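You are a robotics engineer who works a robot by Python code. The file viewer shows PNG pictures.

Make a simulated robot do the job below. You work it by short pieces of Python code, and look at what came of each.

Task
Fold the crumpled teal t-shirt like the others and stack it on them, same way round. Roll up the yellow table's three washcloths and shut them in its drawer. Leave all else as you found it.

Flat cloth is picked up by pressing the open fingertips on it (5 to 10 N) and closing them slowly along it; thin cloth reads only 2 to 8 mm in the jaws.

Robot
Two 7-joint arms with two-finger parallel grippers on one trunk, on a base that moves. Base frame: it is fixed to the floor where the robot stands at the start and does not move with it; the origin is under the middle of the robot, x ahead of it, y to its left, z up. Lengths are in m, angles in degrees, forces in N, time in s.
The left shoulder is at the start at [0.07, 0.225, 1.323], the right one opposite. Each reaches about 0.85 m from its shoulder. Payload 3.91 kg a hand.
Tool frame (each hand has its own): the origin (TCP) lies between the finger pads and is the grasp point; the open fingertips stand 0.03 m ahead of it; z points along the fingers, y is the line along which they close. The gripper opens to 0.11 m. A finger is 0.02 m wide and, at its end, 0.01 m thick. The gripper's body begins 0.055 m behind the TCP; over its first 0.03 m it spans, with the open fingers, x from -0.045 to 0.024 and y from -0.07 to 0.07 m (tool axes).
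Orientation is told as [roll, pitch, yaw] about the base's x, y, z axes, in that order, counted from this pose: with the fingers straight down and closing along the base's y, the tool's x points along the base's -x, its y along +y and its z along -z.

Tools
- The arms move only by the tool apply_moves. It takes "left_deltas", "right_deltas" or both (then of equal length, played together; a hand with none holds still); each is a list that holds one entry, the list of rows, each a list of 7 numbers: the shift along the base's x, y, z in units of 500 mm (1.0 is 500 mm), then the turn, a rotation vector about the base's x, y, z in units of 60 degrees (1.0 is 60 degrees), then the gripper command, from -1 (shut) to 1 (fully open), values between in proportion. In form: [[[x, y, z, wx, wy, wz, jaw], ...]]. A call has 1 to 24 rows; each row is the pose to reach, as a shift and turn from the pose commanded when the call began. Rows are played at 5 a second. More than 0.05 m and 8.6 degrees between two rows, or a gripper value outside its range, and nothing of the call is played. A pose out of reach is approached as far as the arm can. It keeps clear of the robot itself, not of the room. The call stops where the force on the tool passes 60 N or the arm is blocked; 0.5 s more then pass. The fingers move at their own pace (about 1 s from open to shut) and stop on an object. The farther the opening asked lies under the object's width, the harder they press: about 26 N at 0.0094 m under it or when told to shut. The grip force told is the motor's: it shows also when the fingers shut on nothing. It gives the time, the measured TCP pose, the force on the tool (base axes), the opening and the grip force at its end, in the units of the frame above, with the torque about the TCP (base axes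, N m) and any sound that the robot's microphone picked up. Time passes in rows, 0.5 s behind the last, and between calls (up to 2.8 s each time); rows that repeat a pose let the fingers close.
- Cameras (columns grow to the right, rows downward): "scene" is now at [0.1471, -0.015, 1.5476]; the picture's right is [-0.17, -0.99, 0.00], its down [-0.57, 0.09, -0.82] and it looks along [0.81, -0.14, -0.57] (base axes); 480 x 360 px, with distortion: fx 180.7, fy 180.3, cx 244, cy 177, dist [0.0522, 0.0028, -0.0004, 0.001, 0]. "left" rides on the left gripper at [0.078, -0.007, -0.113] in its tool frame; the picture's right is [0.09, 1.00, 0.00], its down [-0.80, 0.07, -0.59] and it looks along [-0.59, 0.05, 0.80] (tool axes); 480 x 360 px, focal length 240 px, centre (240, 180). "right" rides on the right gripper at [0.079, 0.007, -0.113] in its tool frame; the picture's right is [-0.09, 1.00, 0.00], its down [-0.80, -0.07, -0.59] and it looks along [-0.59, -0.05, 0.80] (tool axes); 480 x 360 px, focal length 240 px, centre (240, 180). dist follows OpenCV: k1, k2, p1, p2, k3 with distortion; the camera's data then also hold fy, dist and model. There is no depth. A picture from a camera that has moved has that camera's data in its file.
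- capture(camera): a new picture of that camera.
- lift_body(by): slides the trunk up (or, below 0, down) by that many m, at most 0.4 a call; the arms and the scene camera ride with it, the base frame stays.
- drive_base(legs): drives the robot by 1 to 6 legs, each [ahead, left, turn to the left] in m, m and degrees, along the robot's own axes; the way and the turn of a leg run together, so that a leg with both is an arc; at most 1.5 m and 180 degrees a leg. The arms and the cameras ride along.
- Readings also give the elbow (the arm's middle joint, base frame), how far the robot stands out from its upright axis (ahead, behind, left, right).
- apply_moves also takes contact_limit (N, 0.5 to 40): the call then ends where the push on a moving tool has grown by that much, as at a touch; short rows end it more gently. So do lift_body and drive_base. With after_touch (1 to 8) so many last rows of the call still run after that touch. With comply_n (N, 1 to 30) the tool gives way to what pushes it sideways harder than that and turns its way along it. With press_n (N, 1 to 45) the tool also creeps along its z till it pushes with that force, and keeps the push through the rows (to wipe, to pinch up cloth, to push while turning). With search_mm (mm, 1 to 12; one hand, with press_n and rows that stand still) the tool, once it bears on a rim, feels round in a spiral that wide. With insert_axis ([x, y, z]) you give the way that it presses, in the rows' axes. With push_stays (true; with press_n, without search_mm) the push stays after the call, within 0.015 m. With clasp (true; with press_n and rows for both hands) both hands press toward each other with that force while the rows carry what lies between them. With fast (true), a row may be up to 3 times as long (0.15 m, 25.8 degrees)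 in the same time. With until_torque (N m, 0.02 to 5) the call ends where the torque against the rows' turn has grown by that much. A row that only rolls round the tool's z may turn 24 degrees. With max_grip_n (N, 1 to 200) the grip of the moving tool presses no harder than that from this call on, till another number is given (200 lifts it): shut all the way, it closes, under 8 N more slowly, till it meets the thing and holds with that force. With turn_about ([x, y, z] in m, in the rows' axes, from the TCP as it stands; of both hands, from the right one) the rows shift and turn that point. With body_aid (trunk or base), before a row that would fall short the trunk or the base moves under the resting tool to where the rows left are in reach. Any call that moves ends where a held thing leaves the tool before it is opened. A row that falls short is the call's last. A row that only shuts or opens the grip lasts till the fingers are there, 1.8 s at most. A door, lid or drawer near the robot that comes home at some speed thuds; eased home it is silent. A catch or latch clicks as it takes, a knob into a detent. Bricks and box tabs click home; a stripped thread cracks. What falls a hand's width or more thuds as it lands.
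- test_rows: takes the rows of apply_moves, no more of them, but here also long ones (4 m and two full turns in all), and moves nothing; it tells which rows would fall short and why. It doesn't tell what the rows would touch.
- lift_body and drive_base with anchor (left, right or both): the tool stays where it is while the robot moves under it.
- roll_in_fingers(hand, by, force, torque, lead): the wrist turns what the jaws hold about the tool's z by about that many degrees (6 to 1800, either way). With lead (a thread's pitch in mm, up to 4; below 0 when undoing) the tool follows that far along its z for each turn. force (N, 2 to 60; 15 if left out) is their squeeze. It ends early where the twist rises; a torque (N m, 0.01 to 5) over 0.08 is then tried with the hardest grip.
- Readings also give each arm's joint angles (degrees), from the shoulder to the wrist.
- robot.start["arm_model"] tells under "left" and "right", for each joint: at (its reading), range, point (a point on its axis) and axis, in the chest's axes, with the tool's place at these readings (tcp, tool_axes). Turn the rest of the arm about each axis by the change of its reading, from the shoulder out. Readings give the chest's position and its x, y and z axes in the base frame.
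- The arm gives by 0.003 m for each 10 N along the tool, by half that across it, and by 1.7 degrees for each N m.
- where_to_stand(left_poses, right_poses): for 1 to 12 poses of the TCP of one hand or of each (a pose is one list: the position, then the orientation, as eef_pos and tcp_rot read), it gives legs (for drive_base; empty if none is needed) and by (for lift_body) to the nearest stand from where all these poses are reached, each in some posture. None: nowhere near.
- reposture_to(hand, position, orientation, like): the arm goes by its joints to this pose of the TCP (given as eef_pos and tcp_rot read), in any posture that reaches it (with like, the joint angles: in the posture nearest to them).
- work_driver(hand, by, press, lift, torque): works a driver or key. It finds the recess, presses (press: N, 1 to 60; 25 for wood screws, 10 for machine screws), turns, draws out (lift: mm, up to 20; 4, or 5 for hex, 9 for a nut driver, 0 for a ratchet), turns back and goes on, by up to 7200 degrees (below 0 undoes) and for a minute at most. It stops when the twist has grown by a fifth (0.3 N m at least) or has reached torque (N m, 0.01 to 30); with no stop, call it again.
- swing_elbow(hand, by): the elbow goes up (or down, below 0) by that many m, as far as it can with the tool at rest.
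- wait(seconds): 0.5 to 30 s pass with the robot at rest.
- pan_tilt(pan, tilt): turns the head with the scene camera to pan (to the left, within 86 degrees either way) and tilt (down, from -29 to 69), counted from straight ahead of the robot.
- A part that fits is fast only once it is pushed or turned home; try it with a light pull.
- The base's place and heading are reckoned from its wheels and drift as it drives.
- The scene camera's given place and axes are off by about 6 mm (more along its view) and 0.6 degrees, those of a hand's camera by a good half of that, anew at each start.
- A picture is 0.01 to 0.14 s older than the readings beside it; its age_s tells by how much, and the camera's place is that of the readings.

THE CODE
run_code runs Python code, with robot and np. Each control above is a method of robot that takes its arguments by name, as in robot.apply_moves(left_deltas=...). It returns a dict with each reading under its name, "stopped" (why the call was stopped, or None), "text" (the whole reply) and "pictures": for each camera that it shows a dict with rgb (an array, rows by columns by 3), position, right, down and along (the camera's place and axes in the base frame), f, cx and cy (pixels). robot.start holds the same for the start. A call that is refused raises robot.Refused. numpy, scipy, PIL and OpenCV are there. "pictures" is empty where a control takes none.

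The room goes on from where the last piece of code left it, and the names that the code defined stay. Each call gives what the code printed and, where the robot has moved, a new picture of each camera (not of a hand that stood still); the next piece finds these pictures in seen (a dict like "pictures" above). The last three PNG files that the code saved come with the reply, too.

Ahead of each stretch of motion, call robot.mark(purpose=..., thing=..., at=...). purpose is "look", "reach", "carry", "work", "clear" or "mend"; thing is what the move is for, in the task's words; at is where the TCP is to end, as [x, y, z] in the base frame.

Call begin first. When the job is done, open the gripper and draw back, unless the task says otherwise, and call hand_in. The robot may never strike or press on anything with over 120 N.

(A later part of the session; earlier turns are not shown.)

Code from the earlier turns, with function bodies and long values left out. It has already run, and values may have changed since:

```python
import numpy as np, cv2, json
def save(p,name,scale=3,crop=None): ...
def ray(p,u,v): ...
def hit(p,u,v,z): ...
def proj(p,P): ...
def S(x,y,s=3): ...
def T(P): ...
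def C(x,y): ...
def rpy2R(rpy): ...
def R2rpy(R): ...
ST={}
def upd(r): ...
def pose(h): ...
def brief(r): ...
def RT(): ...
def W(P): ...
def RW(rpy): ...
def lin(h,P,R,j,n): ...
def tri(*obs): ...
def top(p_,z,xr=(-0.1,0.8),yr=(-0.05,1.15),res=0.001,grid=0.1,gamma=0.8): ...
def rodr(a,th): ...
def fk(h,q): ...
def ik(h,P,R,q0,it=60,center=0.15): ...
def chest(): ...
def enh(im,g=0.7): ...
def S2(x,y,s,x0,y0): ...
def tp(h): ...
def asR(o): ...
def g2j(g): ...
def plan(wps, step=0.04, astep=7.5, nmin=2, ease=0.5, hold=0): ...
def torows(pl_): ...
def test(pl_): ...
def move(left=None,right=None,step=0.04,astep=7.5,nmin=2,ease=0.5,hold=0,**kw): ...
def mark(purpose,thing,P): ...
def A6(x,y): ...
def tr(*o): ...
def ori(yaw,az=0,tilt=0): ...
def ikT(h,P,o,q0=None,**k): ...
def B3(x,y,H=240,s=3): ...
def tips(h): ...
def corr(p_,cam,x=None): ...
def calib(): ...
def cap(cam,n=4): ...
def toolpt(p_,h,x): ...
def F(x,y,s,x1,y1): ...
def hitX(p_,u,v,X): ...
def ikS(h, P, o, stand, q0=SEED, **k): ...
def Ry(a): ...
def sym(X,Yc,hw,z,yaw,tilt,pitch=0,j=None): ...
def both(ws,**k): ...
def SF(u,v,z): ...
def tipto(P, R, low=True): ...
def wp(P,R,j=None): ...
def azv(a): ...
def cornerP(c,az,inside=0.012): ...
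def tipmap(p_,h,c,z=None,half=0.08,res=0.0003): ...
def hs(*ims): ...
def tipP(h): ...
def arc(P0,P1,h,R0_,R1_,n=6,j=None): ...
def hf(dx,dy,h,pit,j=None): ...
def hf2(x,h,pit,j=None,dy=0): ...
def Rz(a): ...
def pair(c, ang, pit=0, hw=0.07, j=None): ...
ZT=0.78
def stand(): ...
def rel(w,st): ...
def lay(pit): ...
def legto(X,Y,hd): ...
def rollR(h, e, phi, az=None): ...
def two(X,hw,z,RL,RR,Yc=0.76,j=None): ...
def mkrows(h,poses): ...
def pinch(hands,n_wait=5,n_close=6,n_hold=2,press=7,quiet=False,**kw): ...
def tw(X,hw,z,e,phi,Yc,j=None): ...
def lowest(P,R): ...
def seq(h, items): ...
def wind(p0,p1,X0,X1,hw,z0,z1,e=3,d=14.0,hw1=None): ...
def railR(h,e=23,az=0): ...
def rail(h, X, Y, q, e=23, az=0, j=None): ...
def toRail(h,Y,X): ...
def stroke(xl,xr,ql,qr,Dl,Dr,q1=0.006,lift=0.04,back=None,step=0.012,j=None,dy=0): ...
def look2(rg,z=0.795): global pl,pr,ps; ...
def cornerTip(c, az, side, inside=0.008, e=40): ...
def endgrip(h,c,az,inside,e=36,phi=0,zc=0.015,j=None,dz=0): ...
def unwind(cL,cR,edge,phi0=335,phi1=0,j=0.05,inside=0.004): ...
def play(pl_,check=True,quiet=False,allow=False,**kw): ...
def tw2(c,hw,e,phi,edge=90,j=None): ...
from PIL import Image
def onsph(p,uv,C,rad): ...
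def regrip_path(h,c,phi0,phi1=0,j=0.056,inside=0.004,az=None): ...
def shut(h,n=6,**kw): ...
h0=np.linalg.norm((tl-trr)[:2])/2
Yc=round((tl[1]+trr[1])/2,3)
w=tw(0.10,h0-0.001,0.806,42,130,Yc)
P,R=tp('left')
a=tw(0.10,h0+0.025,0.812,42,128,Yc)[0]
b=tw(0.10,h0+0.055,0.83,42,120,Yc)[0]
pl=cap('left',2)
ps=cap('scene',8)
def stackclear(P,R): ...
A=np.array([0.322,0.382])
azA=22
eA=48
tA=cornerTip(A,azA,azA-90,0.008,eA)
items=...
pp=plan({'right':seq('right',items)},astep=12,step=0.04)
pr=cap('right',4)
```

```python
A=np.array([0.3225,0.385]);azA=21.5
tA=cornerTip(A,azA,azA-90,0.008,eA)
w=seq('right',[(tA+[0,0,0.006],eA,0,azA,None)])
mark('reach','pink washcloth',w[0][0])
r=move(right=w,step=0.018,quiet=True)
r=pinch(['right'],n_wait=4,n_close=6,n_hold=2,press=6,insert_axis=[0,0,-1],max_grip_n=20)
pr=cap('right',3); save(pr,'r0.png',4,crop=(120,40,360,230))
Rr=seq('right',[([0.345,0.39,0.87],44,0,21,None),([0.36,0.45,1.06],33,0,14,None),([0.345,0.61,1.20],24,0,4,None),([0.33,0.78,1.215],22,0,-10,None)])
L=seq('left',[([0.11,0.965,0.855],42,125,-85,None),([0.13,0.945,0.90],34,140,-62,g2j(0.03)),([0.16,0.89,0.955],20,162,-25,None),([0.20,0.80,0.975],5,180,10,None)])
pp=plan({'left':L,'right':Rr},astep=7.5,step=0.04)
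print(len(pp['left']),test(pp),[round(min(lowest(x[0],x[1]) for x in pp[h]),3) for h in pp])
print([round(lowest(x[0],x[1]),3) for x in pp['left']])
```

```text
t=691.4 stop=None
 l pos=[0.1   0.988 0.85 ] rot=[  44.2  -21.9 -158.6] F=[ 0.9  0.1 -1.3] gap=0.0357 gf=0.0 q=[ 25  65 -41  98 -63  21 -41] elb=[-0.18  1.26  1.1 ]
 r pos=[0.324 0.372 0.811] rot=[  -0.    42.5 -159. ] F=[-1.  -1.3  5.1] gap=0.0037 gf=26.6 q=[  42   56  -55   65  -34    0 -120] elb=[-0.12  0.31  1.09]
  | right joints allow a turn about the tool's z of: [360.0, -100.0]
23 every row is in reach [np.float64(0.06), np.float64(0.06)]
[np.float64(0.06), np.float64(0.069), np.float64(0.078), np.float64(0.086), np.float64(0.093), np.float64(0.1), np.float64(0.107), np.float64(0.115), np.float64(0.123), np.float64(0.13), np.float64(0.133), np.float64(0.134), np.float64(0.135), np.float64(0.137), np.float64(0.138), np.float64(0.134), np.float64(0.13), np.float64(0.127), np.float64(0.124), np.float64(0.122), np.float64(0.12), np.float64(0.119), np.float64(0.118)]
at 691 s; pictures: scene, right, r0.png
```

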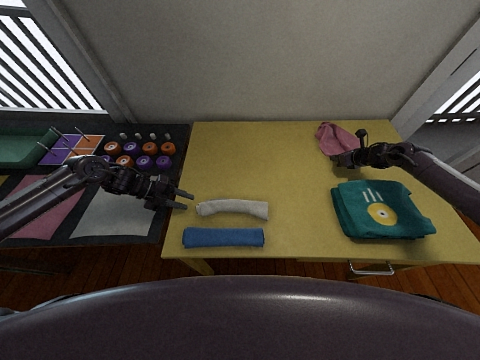

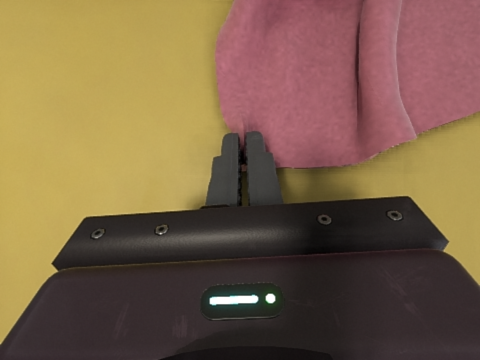

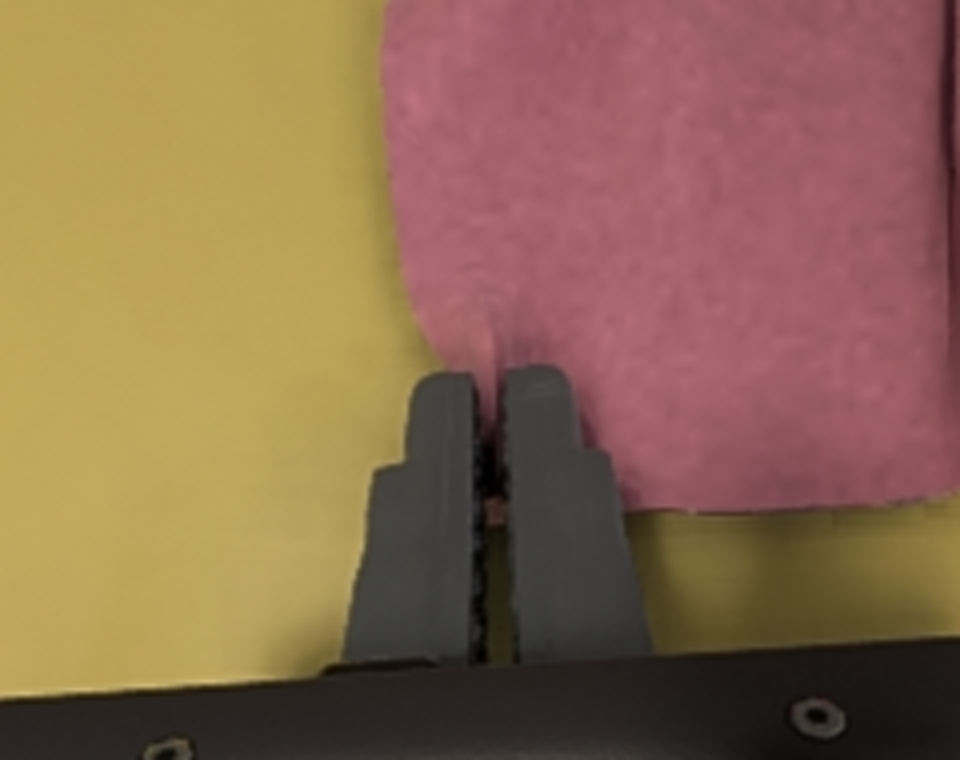

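```python
mark('work','shake out the pink washcloth',pp['right'][-1][0])
r=play(pp)
r=upd(robot.wait(seconds=2))
ps=cap('scene',2); save(ps,'s.png',5,crop=(140,20,340,220))
pl=cap('left',2); save(pl,'l.png',2.5)
```

```text
t=696.5 stop=None
 l pos=[0.171 0.795 0.987] rot=[  3.3 -84.8   6.5] F=[ 5.7 -0.2 -2.7] gap=0.0296 gf=0.1 q=[ -4  -4 -54 110  65  -9 -21] elb=[-0.26  0.96  0.92]
 r pos=[0.302 0.785 1.232] rot=[ -0.1  67.7 170.2] F=[-0.2 -0.4 -1.5] gap=0.0037 gf=25.8 q=[ 123    3 -101   85  -84  -34    0] elb=[0.   0.55 1.38]
  | left joints allow a turn about the tool's z of: [150.0, -30.0]
  | right joints allow a turn about the tool's z of: [170.0, -190.0]
at 700 s; pictures: scene, right, left, s.png, l.png
```

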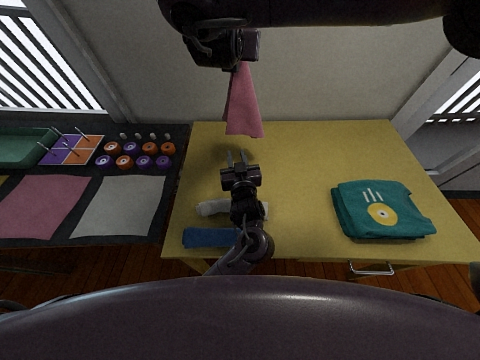

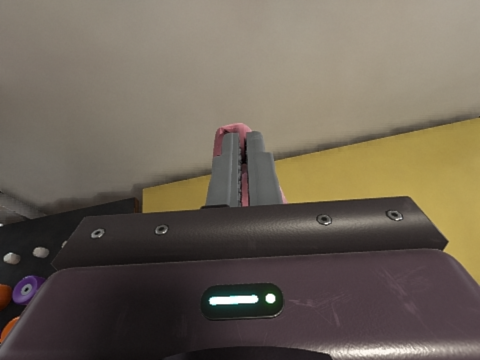

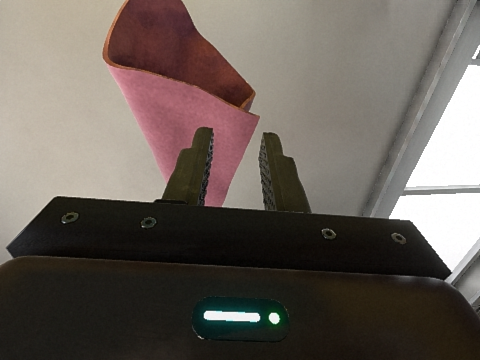

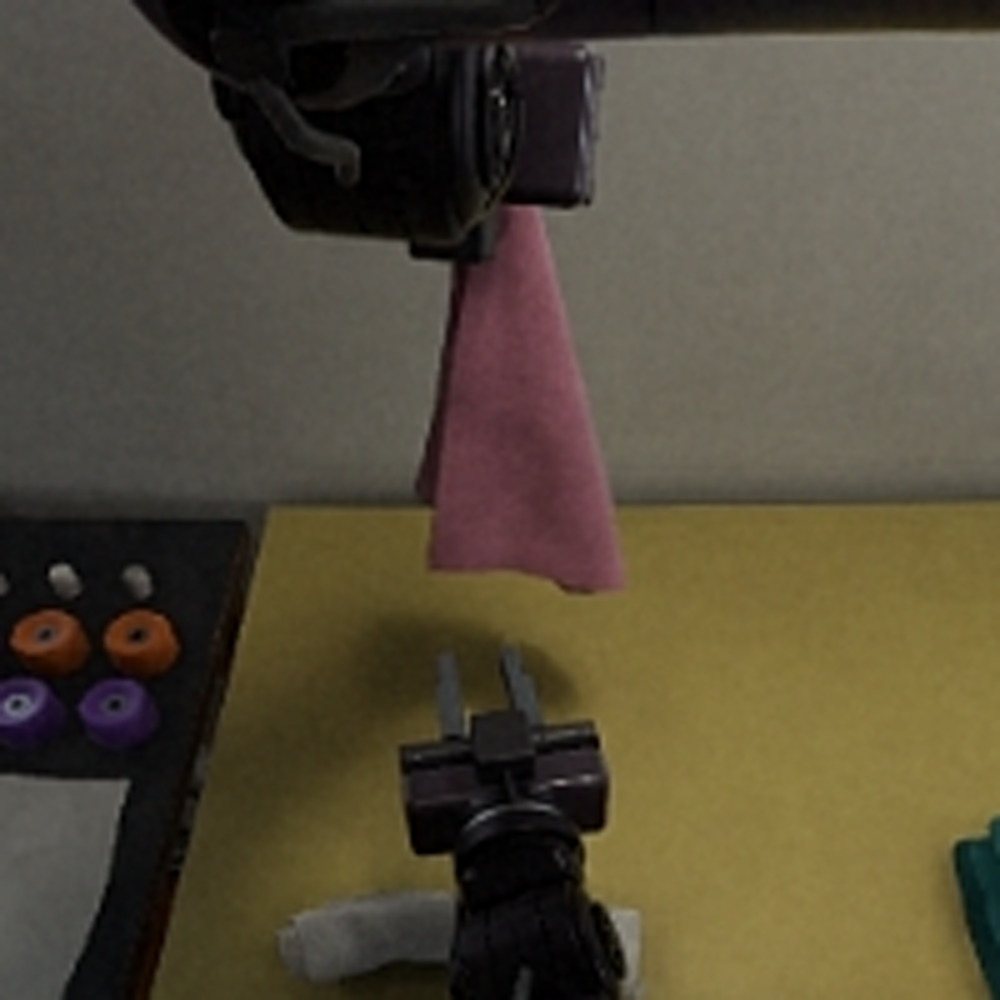

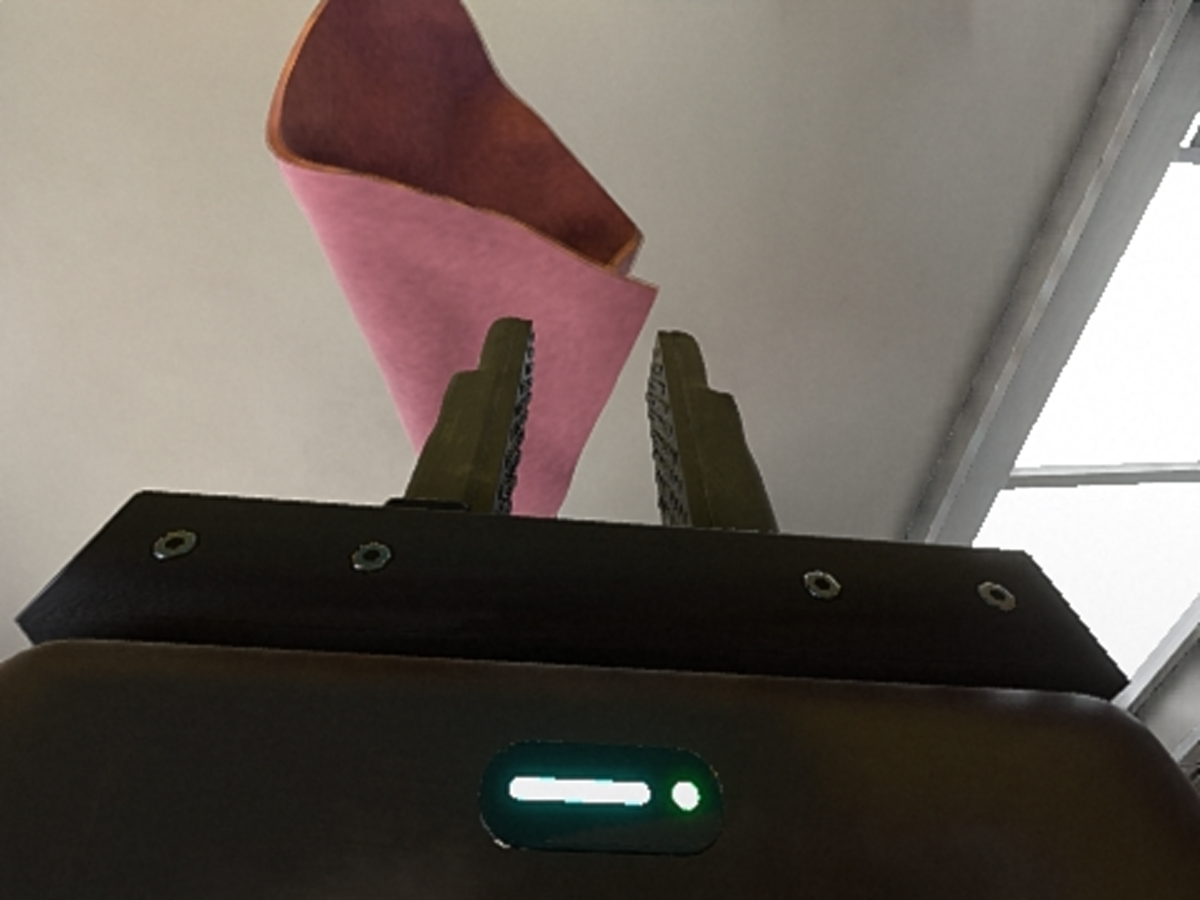

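```python
ps=cap('scene',2); pl=cap('left',2)
save(ps,'s.png',12,crop=(205,95,285,155)); save(pl,'l.png',8,crop=(190,60,300,150))
Dm=tr((ps,(225.8,133.8)),(pl,(262.8,115.2)))
Fm=tr((ps,(265,137.4)),(pl,(107,56)))
Lm=tr((ps,(223,119)),(pl,(257,95)))
print(tipP('right'),tipP('left'))
```

```text
[0.279 0.835 0.988] [0.0026, 0.0026]
[0.305 0.697 0.949] [0.0037, 0.0037]
[0.359 0.849 0.987] [0.0022, 0.0022]
[0.33  0.781 1.22 ] [0.2   0.8   0.984]
at 702 s; pictures: s.png, l.png
```

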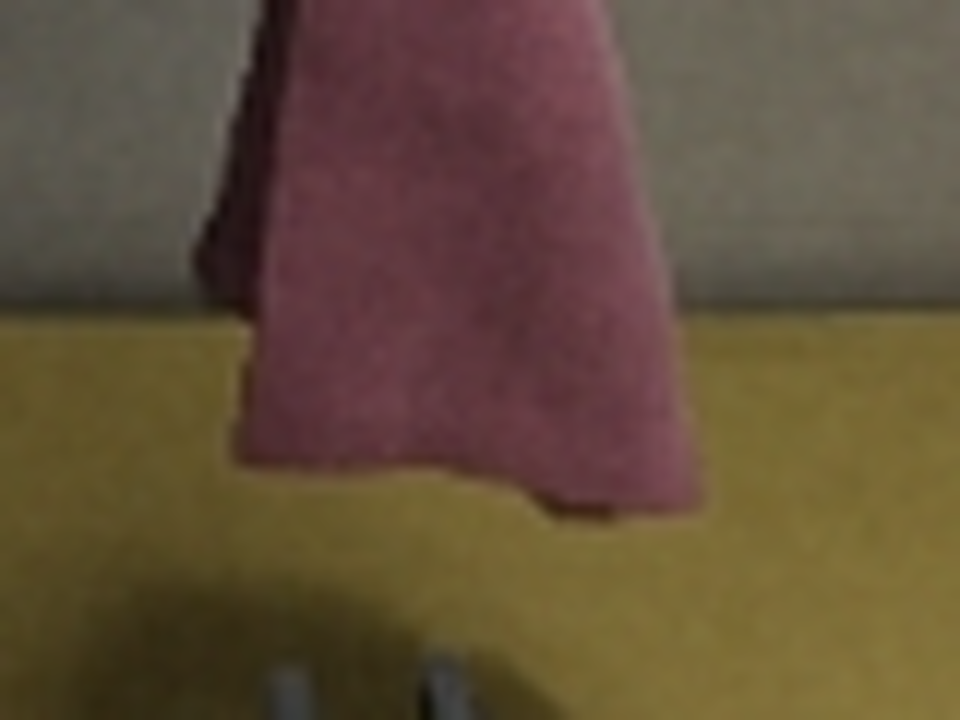

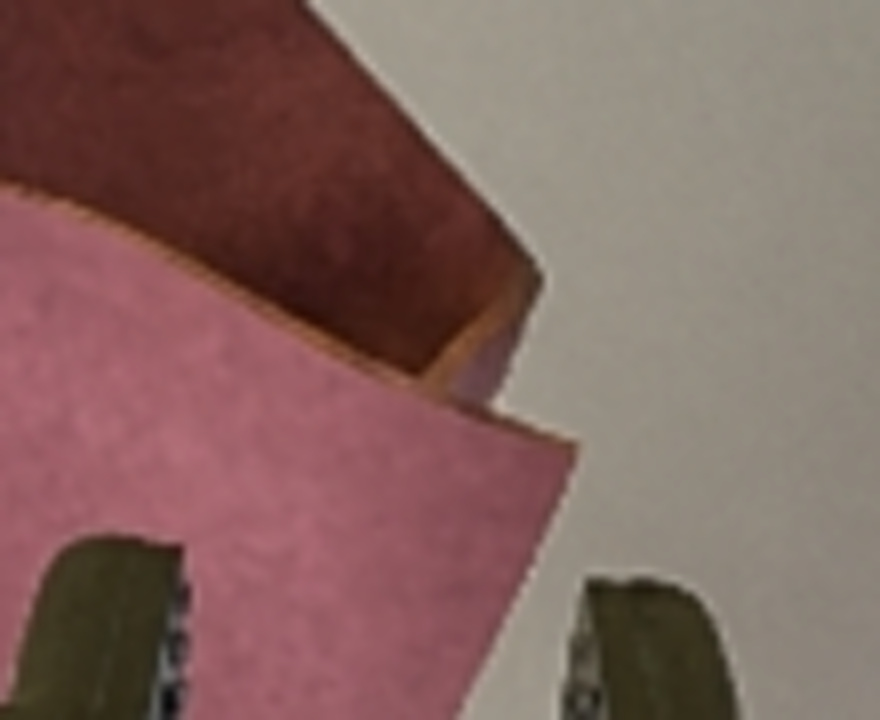

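```python
azD=-72
pre=Dm-azv(azD)*0.06+[0,0,-0.002]
L=seq('left',[([0.21,0.85,0.98],6,180,-20,None),([0.235,0.885,0.983],7,180,-50,None),(pre,8,180,azD,g2j(0.028))])
pp=plan({'left':L},astep=7.5,step=0.03)
print(len(pp['left']),test(pp))
mark('reach','second corner of the pink washcloth',pp['left'][-1][0])
r=play(pp)
ps=cap('scene',2); pl=cap('left',2)
save(ps,'s.png',10,crop=(195,95,285,165)); save(pl,'l.png',4,crop=(120,0,360,220))
print(proj(pl,W(Dm)[None]))
```

```text
13 every row is in reach
t=705.9 stop=None
 l pos=[0.251 0.921 1.   ] rot=[ -0.9 -82.1 -70.7] F=[ 3.5  0.5 -3.4] gap=0.0296 gf=0.1 q=[ 33  52 -36  89 -41  35  43] elb=[-0.13  1.23  1.07]
 r pos=[0.302 0.787 1.232] rot=[  0.2  67.7 170.5] F=[-1.2  0.5 -1.5] gap=0.0037 gf=26.3 q=[ 123    4 -101   86  -84  -34    0] elb=[0.   0.55 1.38]
  | left joints allow a turn about the tool's z of: [240.0, -150.0]
[[236.784 110.924]]
at 706 s; pictures: scene, left, s.png, l.png
```

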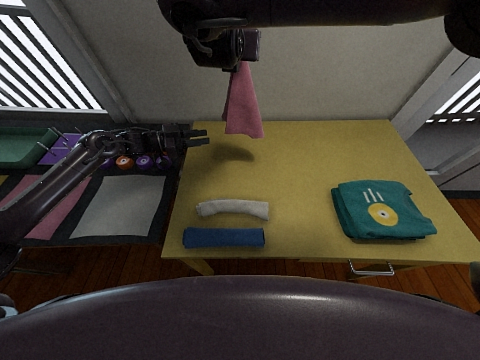

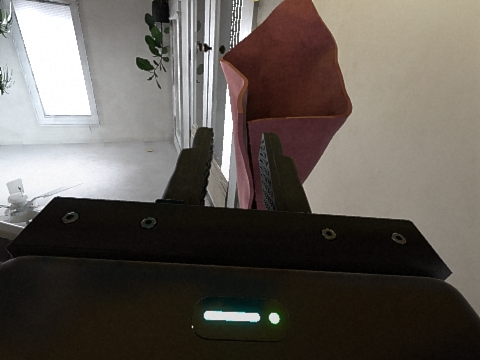

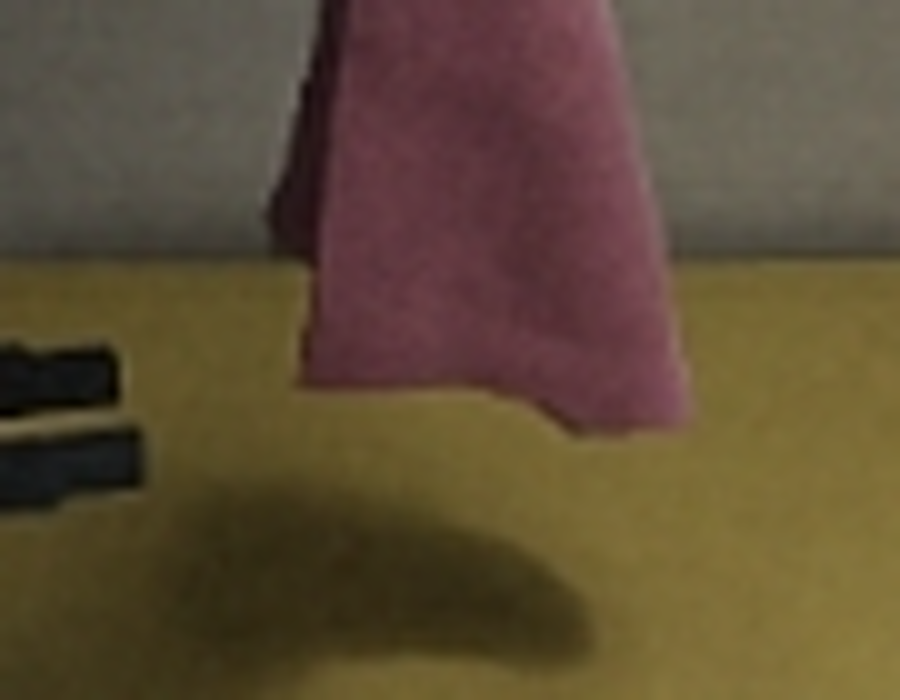

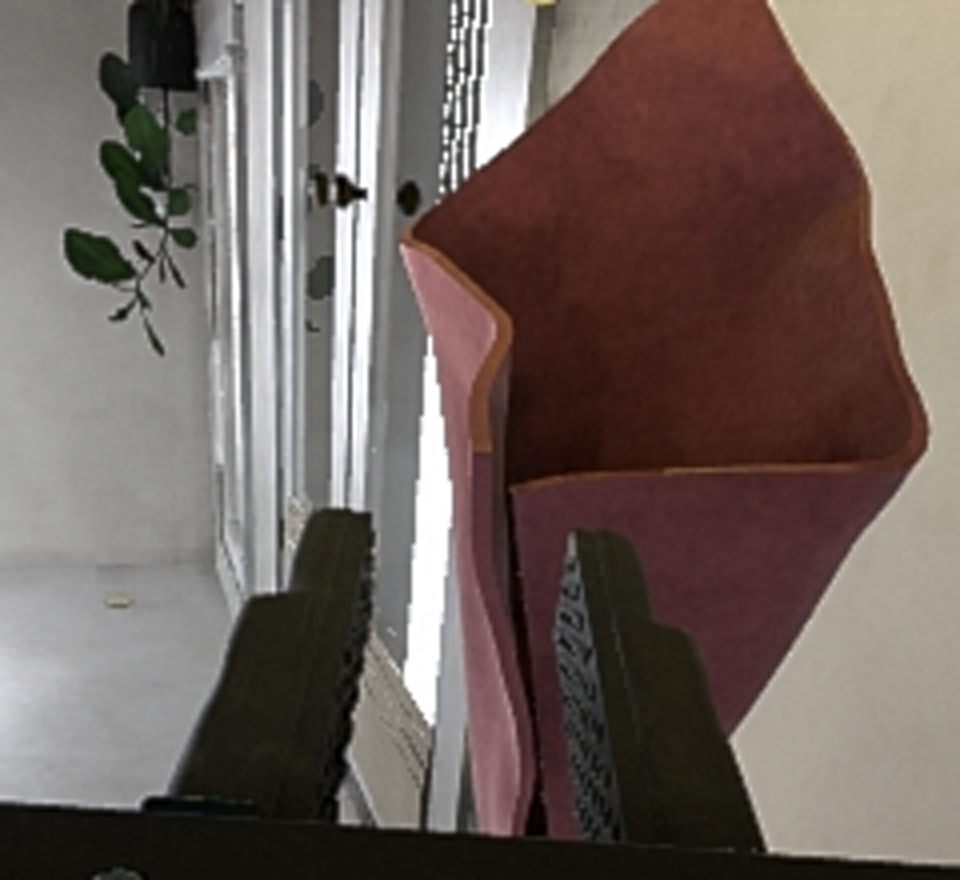

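```python
Dm=tr((ps,(224.8,133.6)),(pl,(240.3,113)))
print(onsph(pl,(248.3,122),tipP('right'),0.225),onsph(pl,(248.3,122),tipP('right'),0.235))
for uv in((286,118),(320,116),(350,110)): print(uv,onsph(pl,uv,tipP('right'),0.235))
print(np.linalg.norm(Dm-tipP('right')))
```

```text
[0.281 0.838 0.989] [0.0004, 0.0004]
[array([0.296, 0.823, 1.001]), array([0.373, 0.635, 1.055])] [array([0.288, 0.841, 0.996]), array([0.38 , 0.617, 1.06 ])]
(286, 118) [array([0.324, 0.841, 0.993]), array([0.427, 0.669, 1.039])]
(320, 116) [array([0.369, 0.83 , 0.993]), array([0.439, 0.742, 1.016])]
(350, 110) [array([0.418, 0.816, 0.99 ])]
0.2427487210621262
at 706 s; pictures: none, as the robot has not moved
```

```python
g=Dm+azv(-72)*0.015+[0.0,0,-0.005]
w=seq('left',[(g,8,180,azD,g2j(0.024))])
mark('reach','second corner of the pink washcloth',w[-1][0])
r=play(plan({'left':w},step=0.018),quiet=True)
pl=cap('left',1); a=pl['rgb'][40:220,150:330]
r=shut('left',5)
pl=cap('left',2); b=pl['rgb'][40:220,150:330]
Image.fromarray(np.concatenate([a,b],1)).resize((1440,720),Image.BICUBIC).save('h.png')
```

```text
t=709.8 stop=None
 l pos=[0.276 0.851 0.998] rot=[ -0.5 -82.2 -71.8] F=[ 3.1  1.7 -2.1] gap=0.0031 gf=26.0 q=[ 39  42 -41  85 -41  28  42] elb=[-0.09  1.19  1.05]
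 r pos=[0.302 0.787 1.232] rot=[  0.2  67.7 170.5] F=[-1.1  0.5 -1.5] gap=0.0037 gf=25.9 q=[ 123    3 -101   86  -84  -34    0] elb=[0.   0.55 1.38]
  | left joints allow a turn about the tool's z of: [270.0, -150.0]
at 710 s; pictures: scene, left, h.png
```

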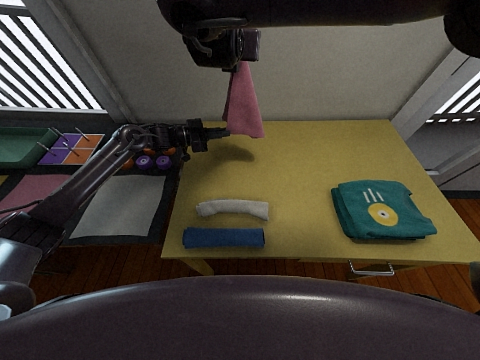

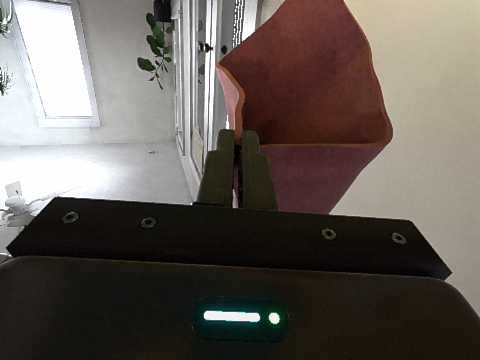

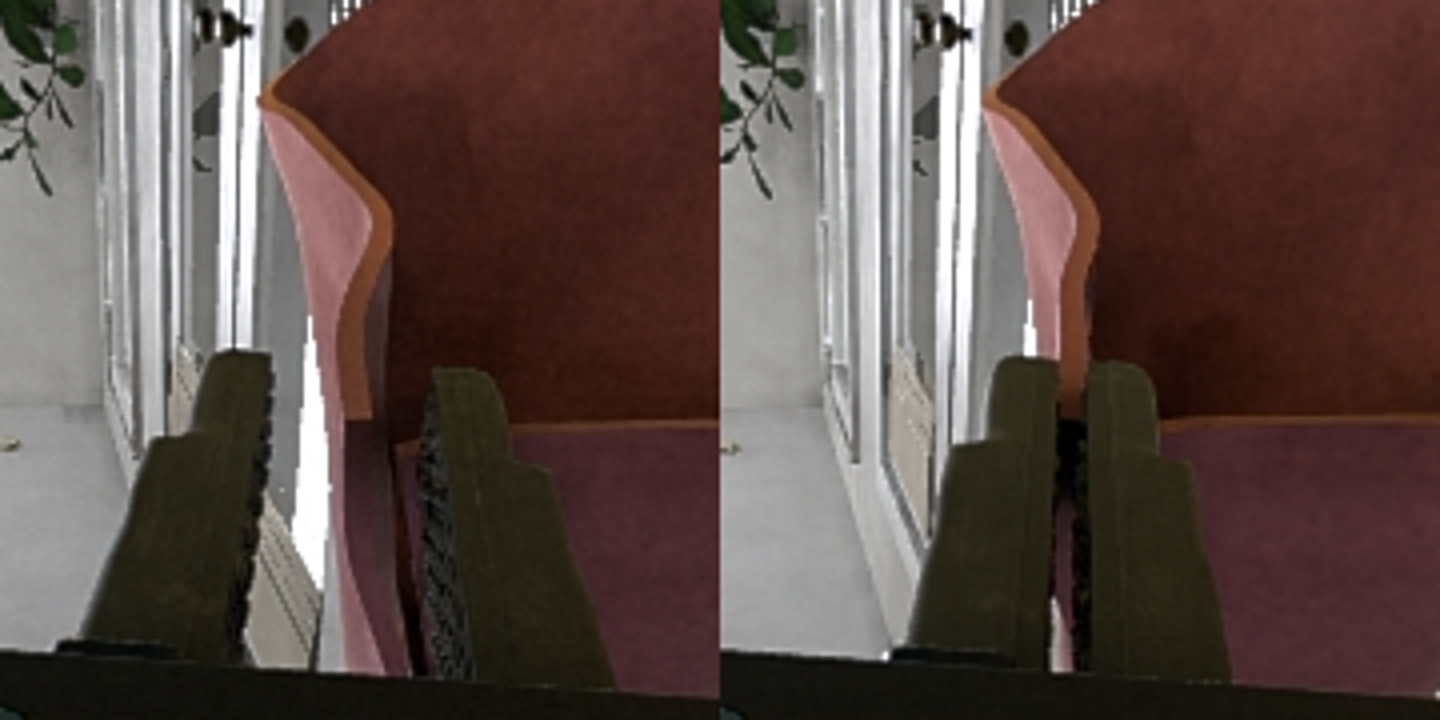

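```python
L=seq('left',[([0.295,0.865,0.995],18,180,-74,None),([0.32,0.92,1.025],34,180,-78,None),([0.35,0.96,1.075],50,180,-80,None)])
Rr=seq('right',[([0.335,0.76,1.195],32,50,-6,None),([0.342,0.735,1.145],46,105,0,None),([0.35,0.725,1.085],58,160,5,None)])
pp=plan({'left':L,'right':Rr},astep=8.0*1.0,step=0.03)
pp=plan({'left':L,'right':Rr},astep=11,step=0.03)
print(len(pp['left']),test(pp))
print([round(np.linalg.norm(a[0]+0.03*a[1][:,2]-b[0]-0.03*b[1][:,2]),3) for a,b in zip(pp['left'],pp['right'])])
for h in pp:
    q=None
    for x in pp[h]:
        q,e,m=ikT(h,x[0],x[1],q)
    print(h,q.round(),e,m)
```

```text
16 every row is in reach
[np.float64(0.234), np.float64(0.233), np.float64(0.232), np.float64(0.23), np.float64(0.227), np.float64(0.225), np.float64(0.223), np.float64(0.22), np.float64(0.219), np.float64(0.218), np.float64(0.22), np.float64(0.222), np.float64(0.225), np.float64(0.229), np.float64(0.232), np.float64(0.235)]
left [ 109.   31. -114.   49.  -63.   56.   43.] 1.918550505156907e-15 21.462204340074663
right [ 112.   16. -102.   74.  -71.   -4.  124.] 1.6789407730652105e-16 12.585101792268915
at 710 s; pictures: scene
```

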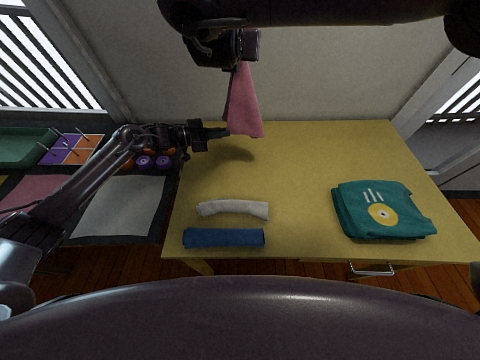

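```python
mark('work','spread the pink washcloth',pp['left'][-1][0])
r=play(pp,fast=True)
ps=cap('scene',2); save(ps,'s.png',5,crop=(120,40,340,200))
```

```text
t=714.3 stop=None
 l pos=[0.346 0.979 1.105] rot=[  0.3 -39.9 -80.2] F=[ 1.1 -1.  -2. ] gap=0.0031 gf=26.3 q=[103  30 -96  42 -80  44  29] elb=[0.01 1.13 1.28]
 r pos=[0.333 0.721 1.116] rot=[-12.  -30.   28.3] F=[ 0.3  3.2 -0.7] gap=0.0034 gf=26.5 q=[109  18 -95  76 -76  -9 122] elb=[0.03 0.47 1.31]
  | left joints allow a turn about the tool's z of: [250.0, -140.0]
  | right joints allow a turn about the tool's z of: [50.0, -320.0]
at 715 s; pictures: scene, right, left, s.png
```

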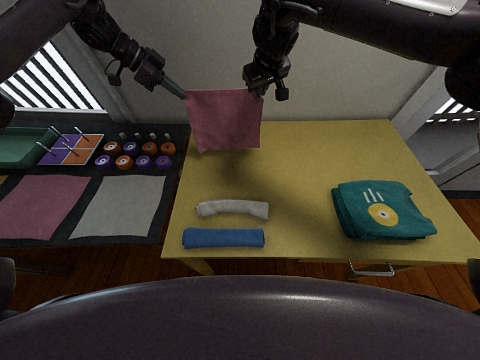

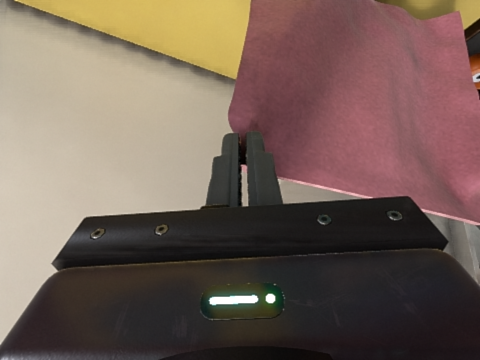

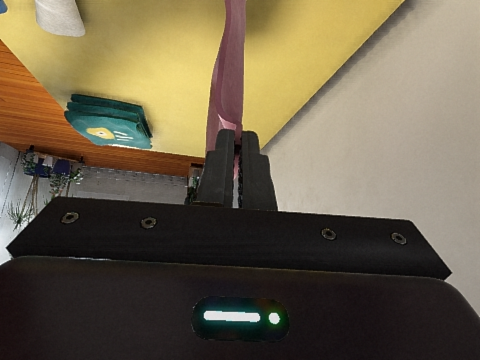

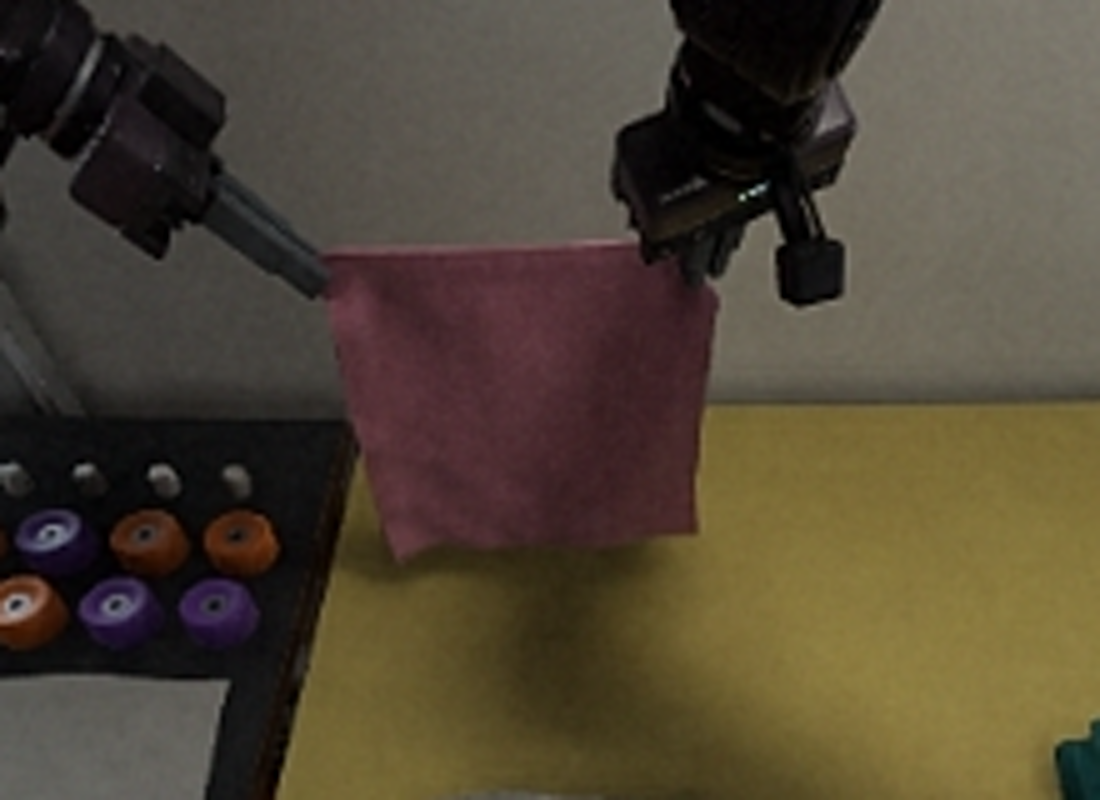

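```python
leg=legto(-0.238,0.724,0);print(leg)
mark('carry','lay the pink washcloth flat',tp('left')[0]+[0.077,-0.048,0])
r=upd(robot.drive_base(legs=[leg]));brief(r);print(stand())
tl,trr=tipP('left'),tipP('right');print(tl,trr)
L=seq('left',[([0.42,0.915,1.02],50,180,-81,None),([0.355,0.917,0.925],52,180,-84,None),([0.285,0.918,0.848],55,180,-87,None),([0.205,0.918,0.794],56,180,-90,None)])
Rr=seq('right',[([0.42,0.68,1.025],57,160,5,None),([0.355,0.681,0.925],56,160,5,None),([0.285,0.682,0.848],56,160,5,None),([0.205,0.682,0.795],56,160,5,None)])
pp=plan({'left':L,'right':Rr},astep=7.5,step=0.03)
print(len(pp['left']),test(pp),[round(min(lowest(x[0],x[1]) for x in pp[h]),3) for h in pp])
print(pp['right'][-1][0]+pp['right'][-1][1]@np.array([0.1,0,-0.113]))
```

```text
[0.07557454062894034, -0.04942952865997007, 0.037435123034029516]
t=716.8 stop=None
 l pos=[0.421 0.93  1.105] rot=[  0.3 -39.8 -80.2] F=[ 2.7 -2.7 -0.9] gap=0.0031 gf=25.8 q=[103  31 -96  43 -80  43  29] elb=[0.09 1.08 1.28]
 r pos=[0.409 0.673 1.115] rot=[-12.  -29.9  28.3] F=[ 0.1  0.6 -1.5] gap=0.0034 gf=25.7 q=[109  18 -95  76 -76  -9 122] elb=[0.1  0.42 1.31]
(np.float64(-0.23783866271427986), np.float64(0.7246274459551733), np.float64(1.2215), np.float64(0.06256487696597013))
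[0.424 0.911 1.082] [0.424 0.674 1.09 ]
14 every row is in reach [np.float64(0.077), np.float64(0.065)]
[0.051 0.634 0.866]
at 717 s; pictures: scene, right, left
```

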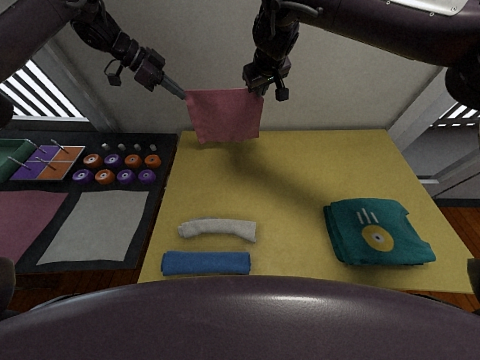

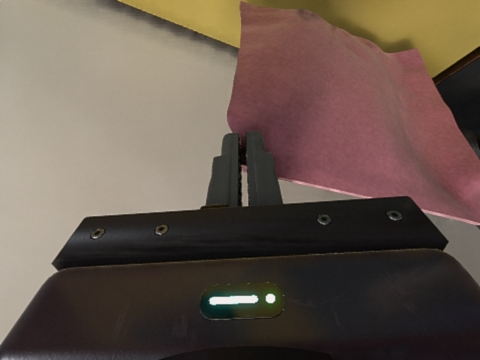

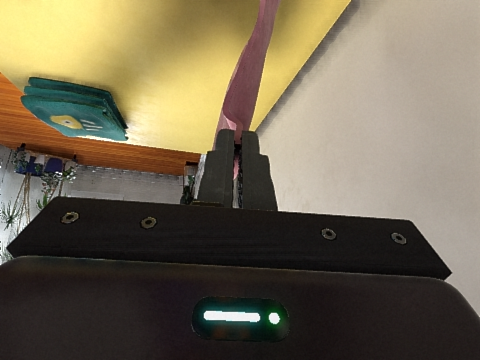

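```python
L=seq('left',[([0.455,0.913,1.05],50,180,-76,None),([0.42,0.915,1.01],50,180,-80,None),([0.35,0.917,0.925],52,180,-84,None),([0.278,0.918,0.848],55,180,-87,None),([0.195,0.918,0.794],57,180,-90,None)])
Rr=seq('right',[([0.455,0.677,1.055],57,160,5,None),([0.42,0.68,1.013],57,160,5,None),([0.35,0.681,0.925],56,160,5,None),([0.278,0.682,0.848],56,160,5,None),([0.195,0.682,0.795],56,160,5,None)])
pp=plan({'left':L,'right':Rr},astep=7.5,step=0.03)
print(len(pp['left']),test(pp),[round(min(lowest(x[0],x[1]) for x in pp[h]),3) for h in pp])
mark('carry','lay the pink washcloth flat',pp['left'][-1][0])
r=play(pp)
ps=cap('scene',3); save(ps,'s.png',5,crop=(120,120,340,280))
```

```text
15 every row is in reach [np.float64(0.078), np.float64(0.065)]
t=724.3 stop=None
 l pos=[0.196 0.935 0.825] rot=[  0.2 -33.2 -90.2] F=[ 1.  -0.9 -0.5] gap=0.0027 gf=25.9 q=[  73   64 -100  100  -47   16   34] elb=[-0.03  1.21  1.17]
 r pos=[0.178 0.681 0.825] rot=[-12.9 -31.6  28.7] F=[ 0.6 -0.5 -0.3] gap=0.0034 gf=26.1 q=[  80   23 -114  113  -61  -53  150] elb=[0.1  0.4  1.16]
  | left joints allow a turn about the tool's z of: [220.0, -140.0]
  | right joints allow a turn about the tool's z of: [230.0, -350.0]
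at 724 s; pictures: scene, right, left, s.png
```

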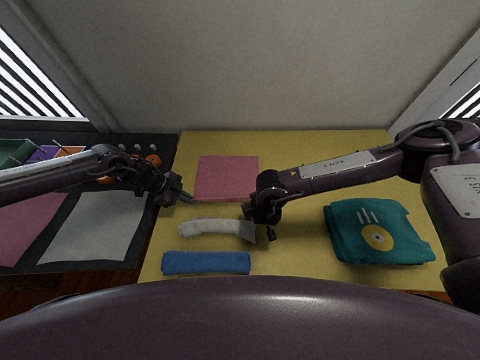

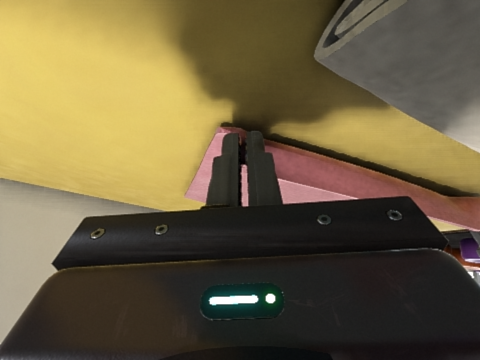

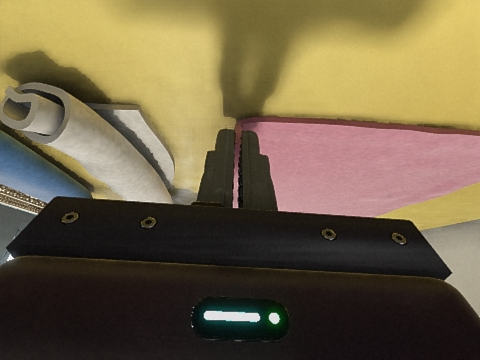

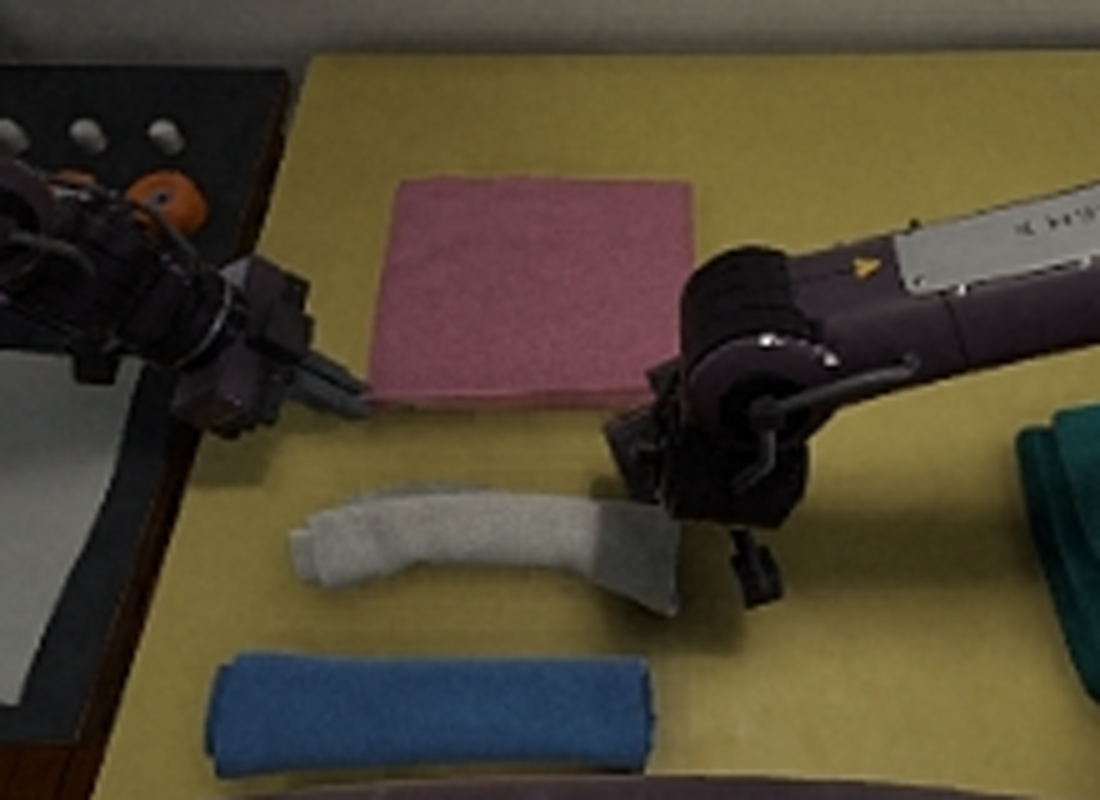

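```python
Pl,Rl=tp('left');Pr,Rr_=tp('right')
mark('clear','pink washcloth corners',Pl)
r=play({'left':[(Pl,Rl,g2j(0.032))]*4,'right':[(Pr,Rr_,g2j(0.03))]*4},quiet=True)
L=seq('left',[([0.185,0.93,0.825],57,172,-90,g2j(0.036)),([0.187,0.945,0.86],54,120,-90,None),([0.19,0.95,0.86],48,55,-90,None),([0.19,0.94,0.83],40,0,-90,None)])
Rr=seq('right',[([0.183,0.678,0.828],57,152,8,g2j(0.036)),([0.187,0.662,0.862],56,110,35,None),([0.19,0.652,0.86],50,55,65,None),([0.19,0.658,0.83],40,0,90,None)])
pp=plan({'left':L,'right':Rr},astep=15,step=0.025)
print(len(pp['left']),test(pp),[round(min(lowest(x[0],x[1]) for x in pp[h]),3) for h in pp],min(stackclear(x[0],x[1]) for x in pp['right']))
mark('reach','pink washcloth corners',pp['left'][-1][0])
r=play(pp,fast=True)
pl=cap('left',3);pr=cap('right',3)
hs(tipmap(pl,'left',(0.19,0.92),half=0.07,res=0.0002),tipmap(pr,'right',(0.19,0.68),half=0.07,res=0.0002)).save('t.png')
```

```text
19 every row is in reach [np.float64(0.078), np.float64(0.077)] 0.084
t=729.9 stop=None
 l pos=[0.19  0.962 0.857] rot=[ 0.  50.4 90. ] F=[ 1.6 -0.8 -0.6] gap=0.0357 gf=0.1 q=[  83   71 -115   97  -34   39 -148] elb=[-0.06  1.23  1.2 ]
 r pos=[0.19  0.634 0.857] rot=[ -0.2  49.9 -90.1] F=[-0.1 -0.1  1.6] gap=0.0354 gf=0.1 q=[  88   54 -124  105  -17   23 -127] elb=[0.01 0.27 1.2 ]
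  | left joints allow a turn about the tool's z of: [30.0, -330.0]
  | right joints allow a turn about the tool's z of: [320.0, -50.0]
at 730 s; pictures: scene, right, left, t.png
```

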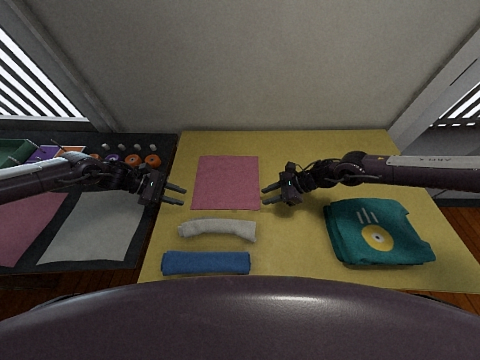

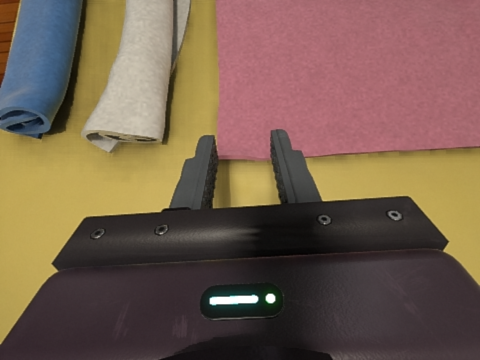

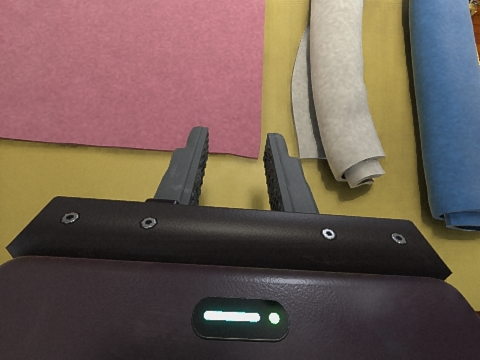

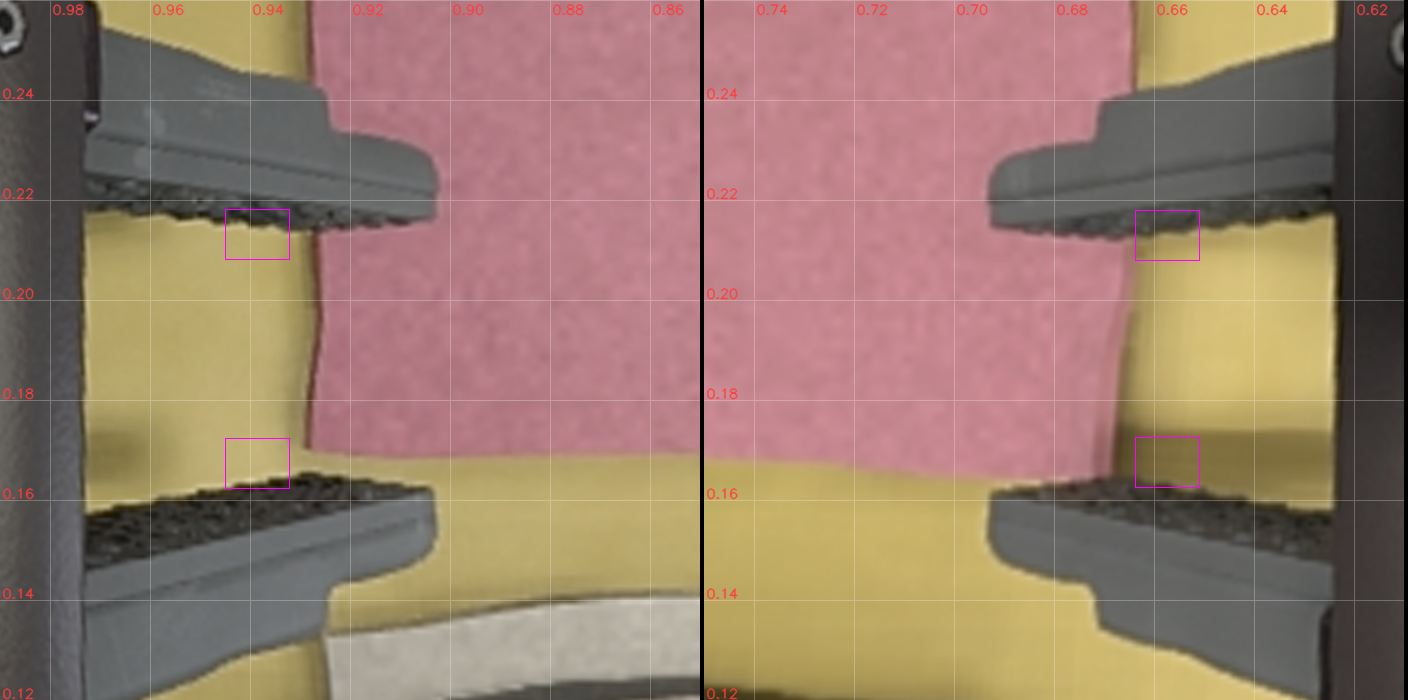

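```python
tL=cornerTip(np.array([0.1695,0.9265]),-90,0,0.008,40);tR=cornerTip(np.array([0.164,0.667]),90,0,0.008,40)
wl=seq('left',[(tL+[0,0,0.006],40,0,-90,None)]);wr=seq('right',[(tR+[0,0,0.006],40,0,90,None)])
mark('reach','pink washcloth corners',wl[0][0])
r=move(left=wl,right=wr,step=0.018,quiet=True)
r=pinch(['left','right'],n_wait=4,n_close=6,n_hold=2,press=6,insert_axis=[0,0,-1],max_grip_n=20)
tl,trr=tipP('left'),tipP('right');d0=np.linalg.norm((tl-trr)[:2]);Yc=round((tl[1]+trr[1])/2,3);print(d0,Yc)
if min(ST['left_finger_gap'],ST['right_finger_gap'])>0.002:
    ws=[tw(0.21,d0/2+0.001,0.85,34,-3,Yc),tw(0.28,d0/2+0.004,0.96,20,-10,Yc),tw(0.35,d0/2+0.0065,1.06,12,-18,Yc)]
    pp=both(ws,step=0.035)
    mark('work','roll up the pink washcloth',ws[-1][0][0])
    r=play(pp)
    pw=wind(-18,338,0.35,0.39,d0/2+0.007,1.06,1.02,e=12,d=15);print(test(pw))
ps=cap('scene',2); save(ps,'s.png',5,crop=(120,60,340,220))
```

```text
t=735.2 stop=None
 l pos=[0.182 0.935 0.81 ] rot=[-0.8 50.3 89.7] F=[2.4 2.3 6. ] gap=0.0037 gf=26.4 q=[  75   66 -115   95  -26   35 -146] elb=[-0.04  1.21  1.18]
 r pos=[0.176 0.659 0.81 ] rot=[  0.7  50.3 -89.6] F=[-0.7 -0.6  5. ] gap=0.0037 gf=25.3 q=[  80   48 -124  101  -11   19 -129] elb=[0.03 0.29 1.17]
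  | left joints allow a turn about the tool's z of: [40.0, -340.0]
  | right joints allow a turn about the tool's z of: [330.0, -50.0]
0.2303834012116493 0.797
t=737.7 stop=None
 l pos=[0.35  0.948 1.063] rot=[-53.3  68.6  34.4] F=[ 2.  -0.3 -3.4] gap=0.0037 gf=25.9 q=[  88   56 -100   69  -26   74 -144] elb=[0.01 1.19 1.21]
 r pos=[0.35  0.647 1.064] rot=[ 54.7  68.7 -33.3] F=[-2.9  0.6  1.1] gap=0.0037 gf=26.1 q=[  88   47 -104   80   -4   56 -124] elb=[0.04 0.29 1.21]
  | left joints allow a turn about the tool's z of: [110.0, -360.0]
  | right joints allow a turn about the tool's z of: [350.0, -90.0]
every row is in reach
at 738 s; pictures: scene, right, left, s.png
```

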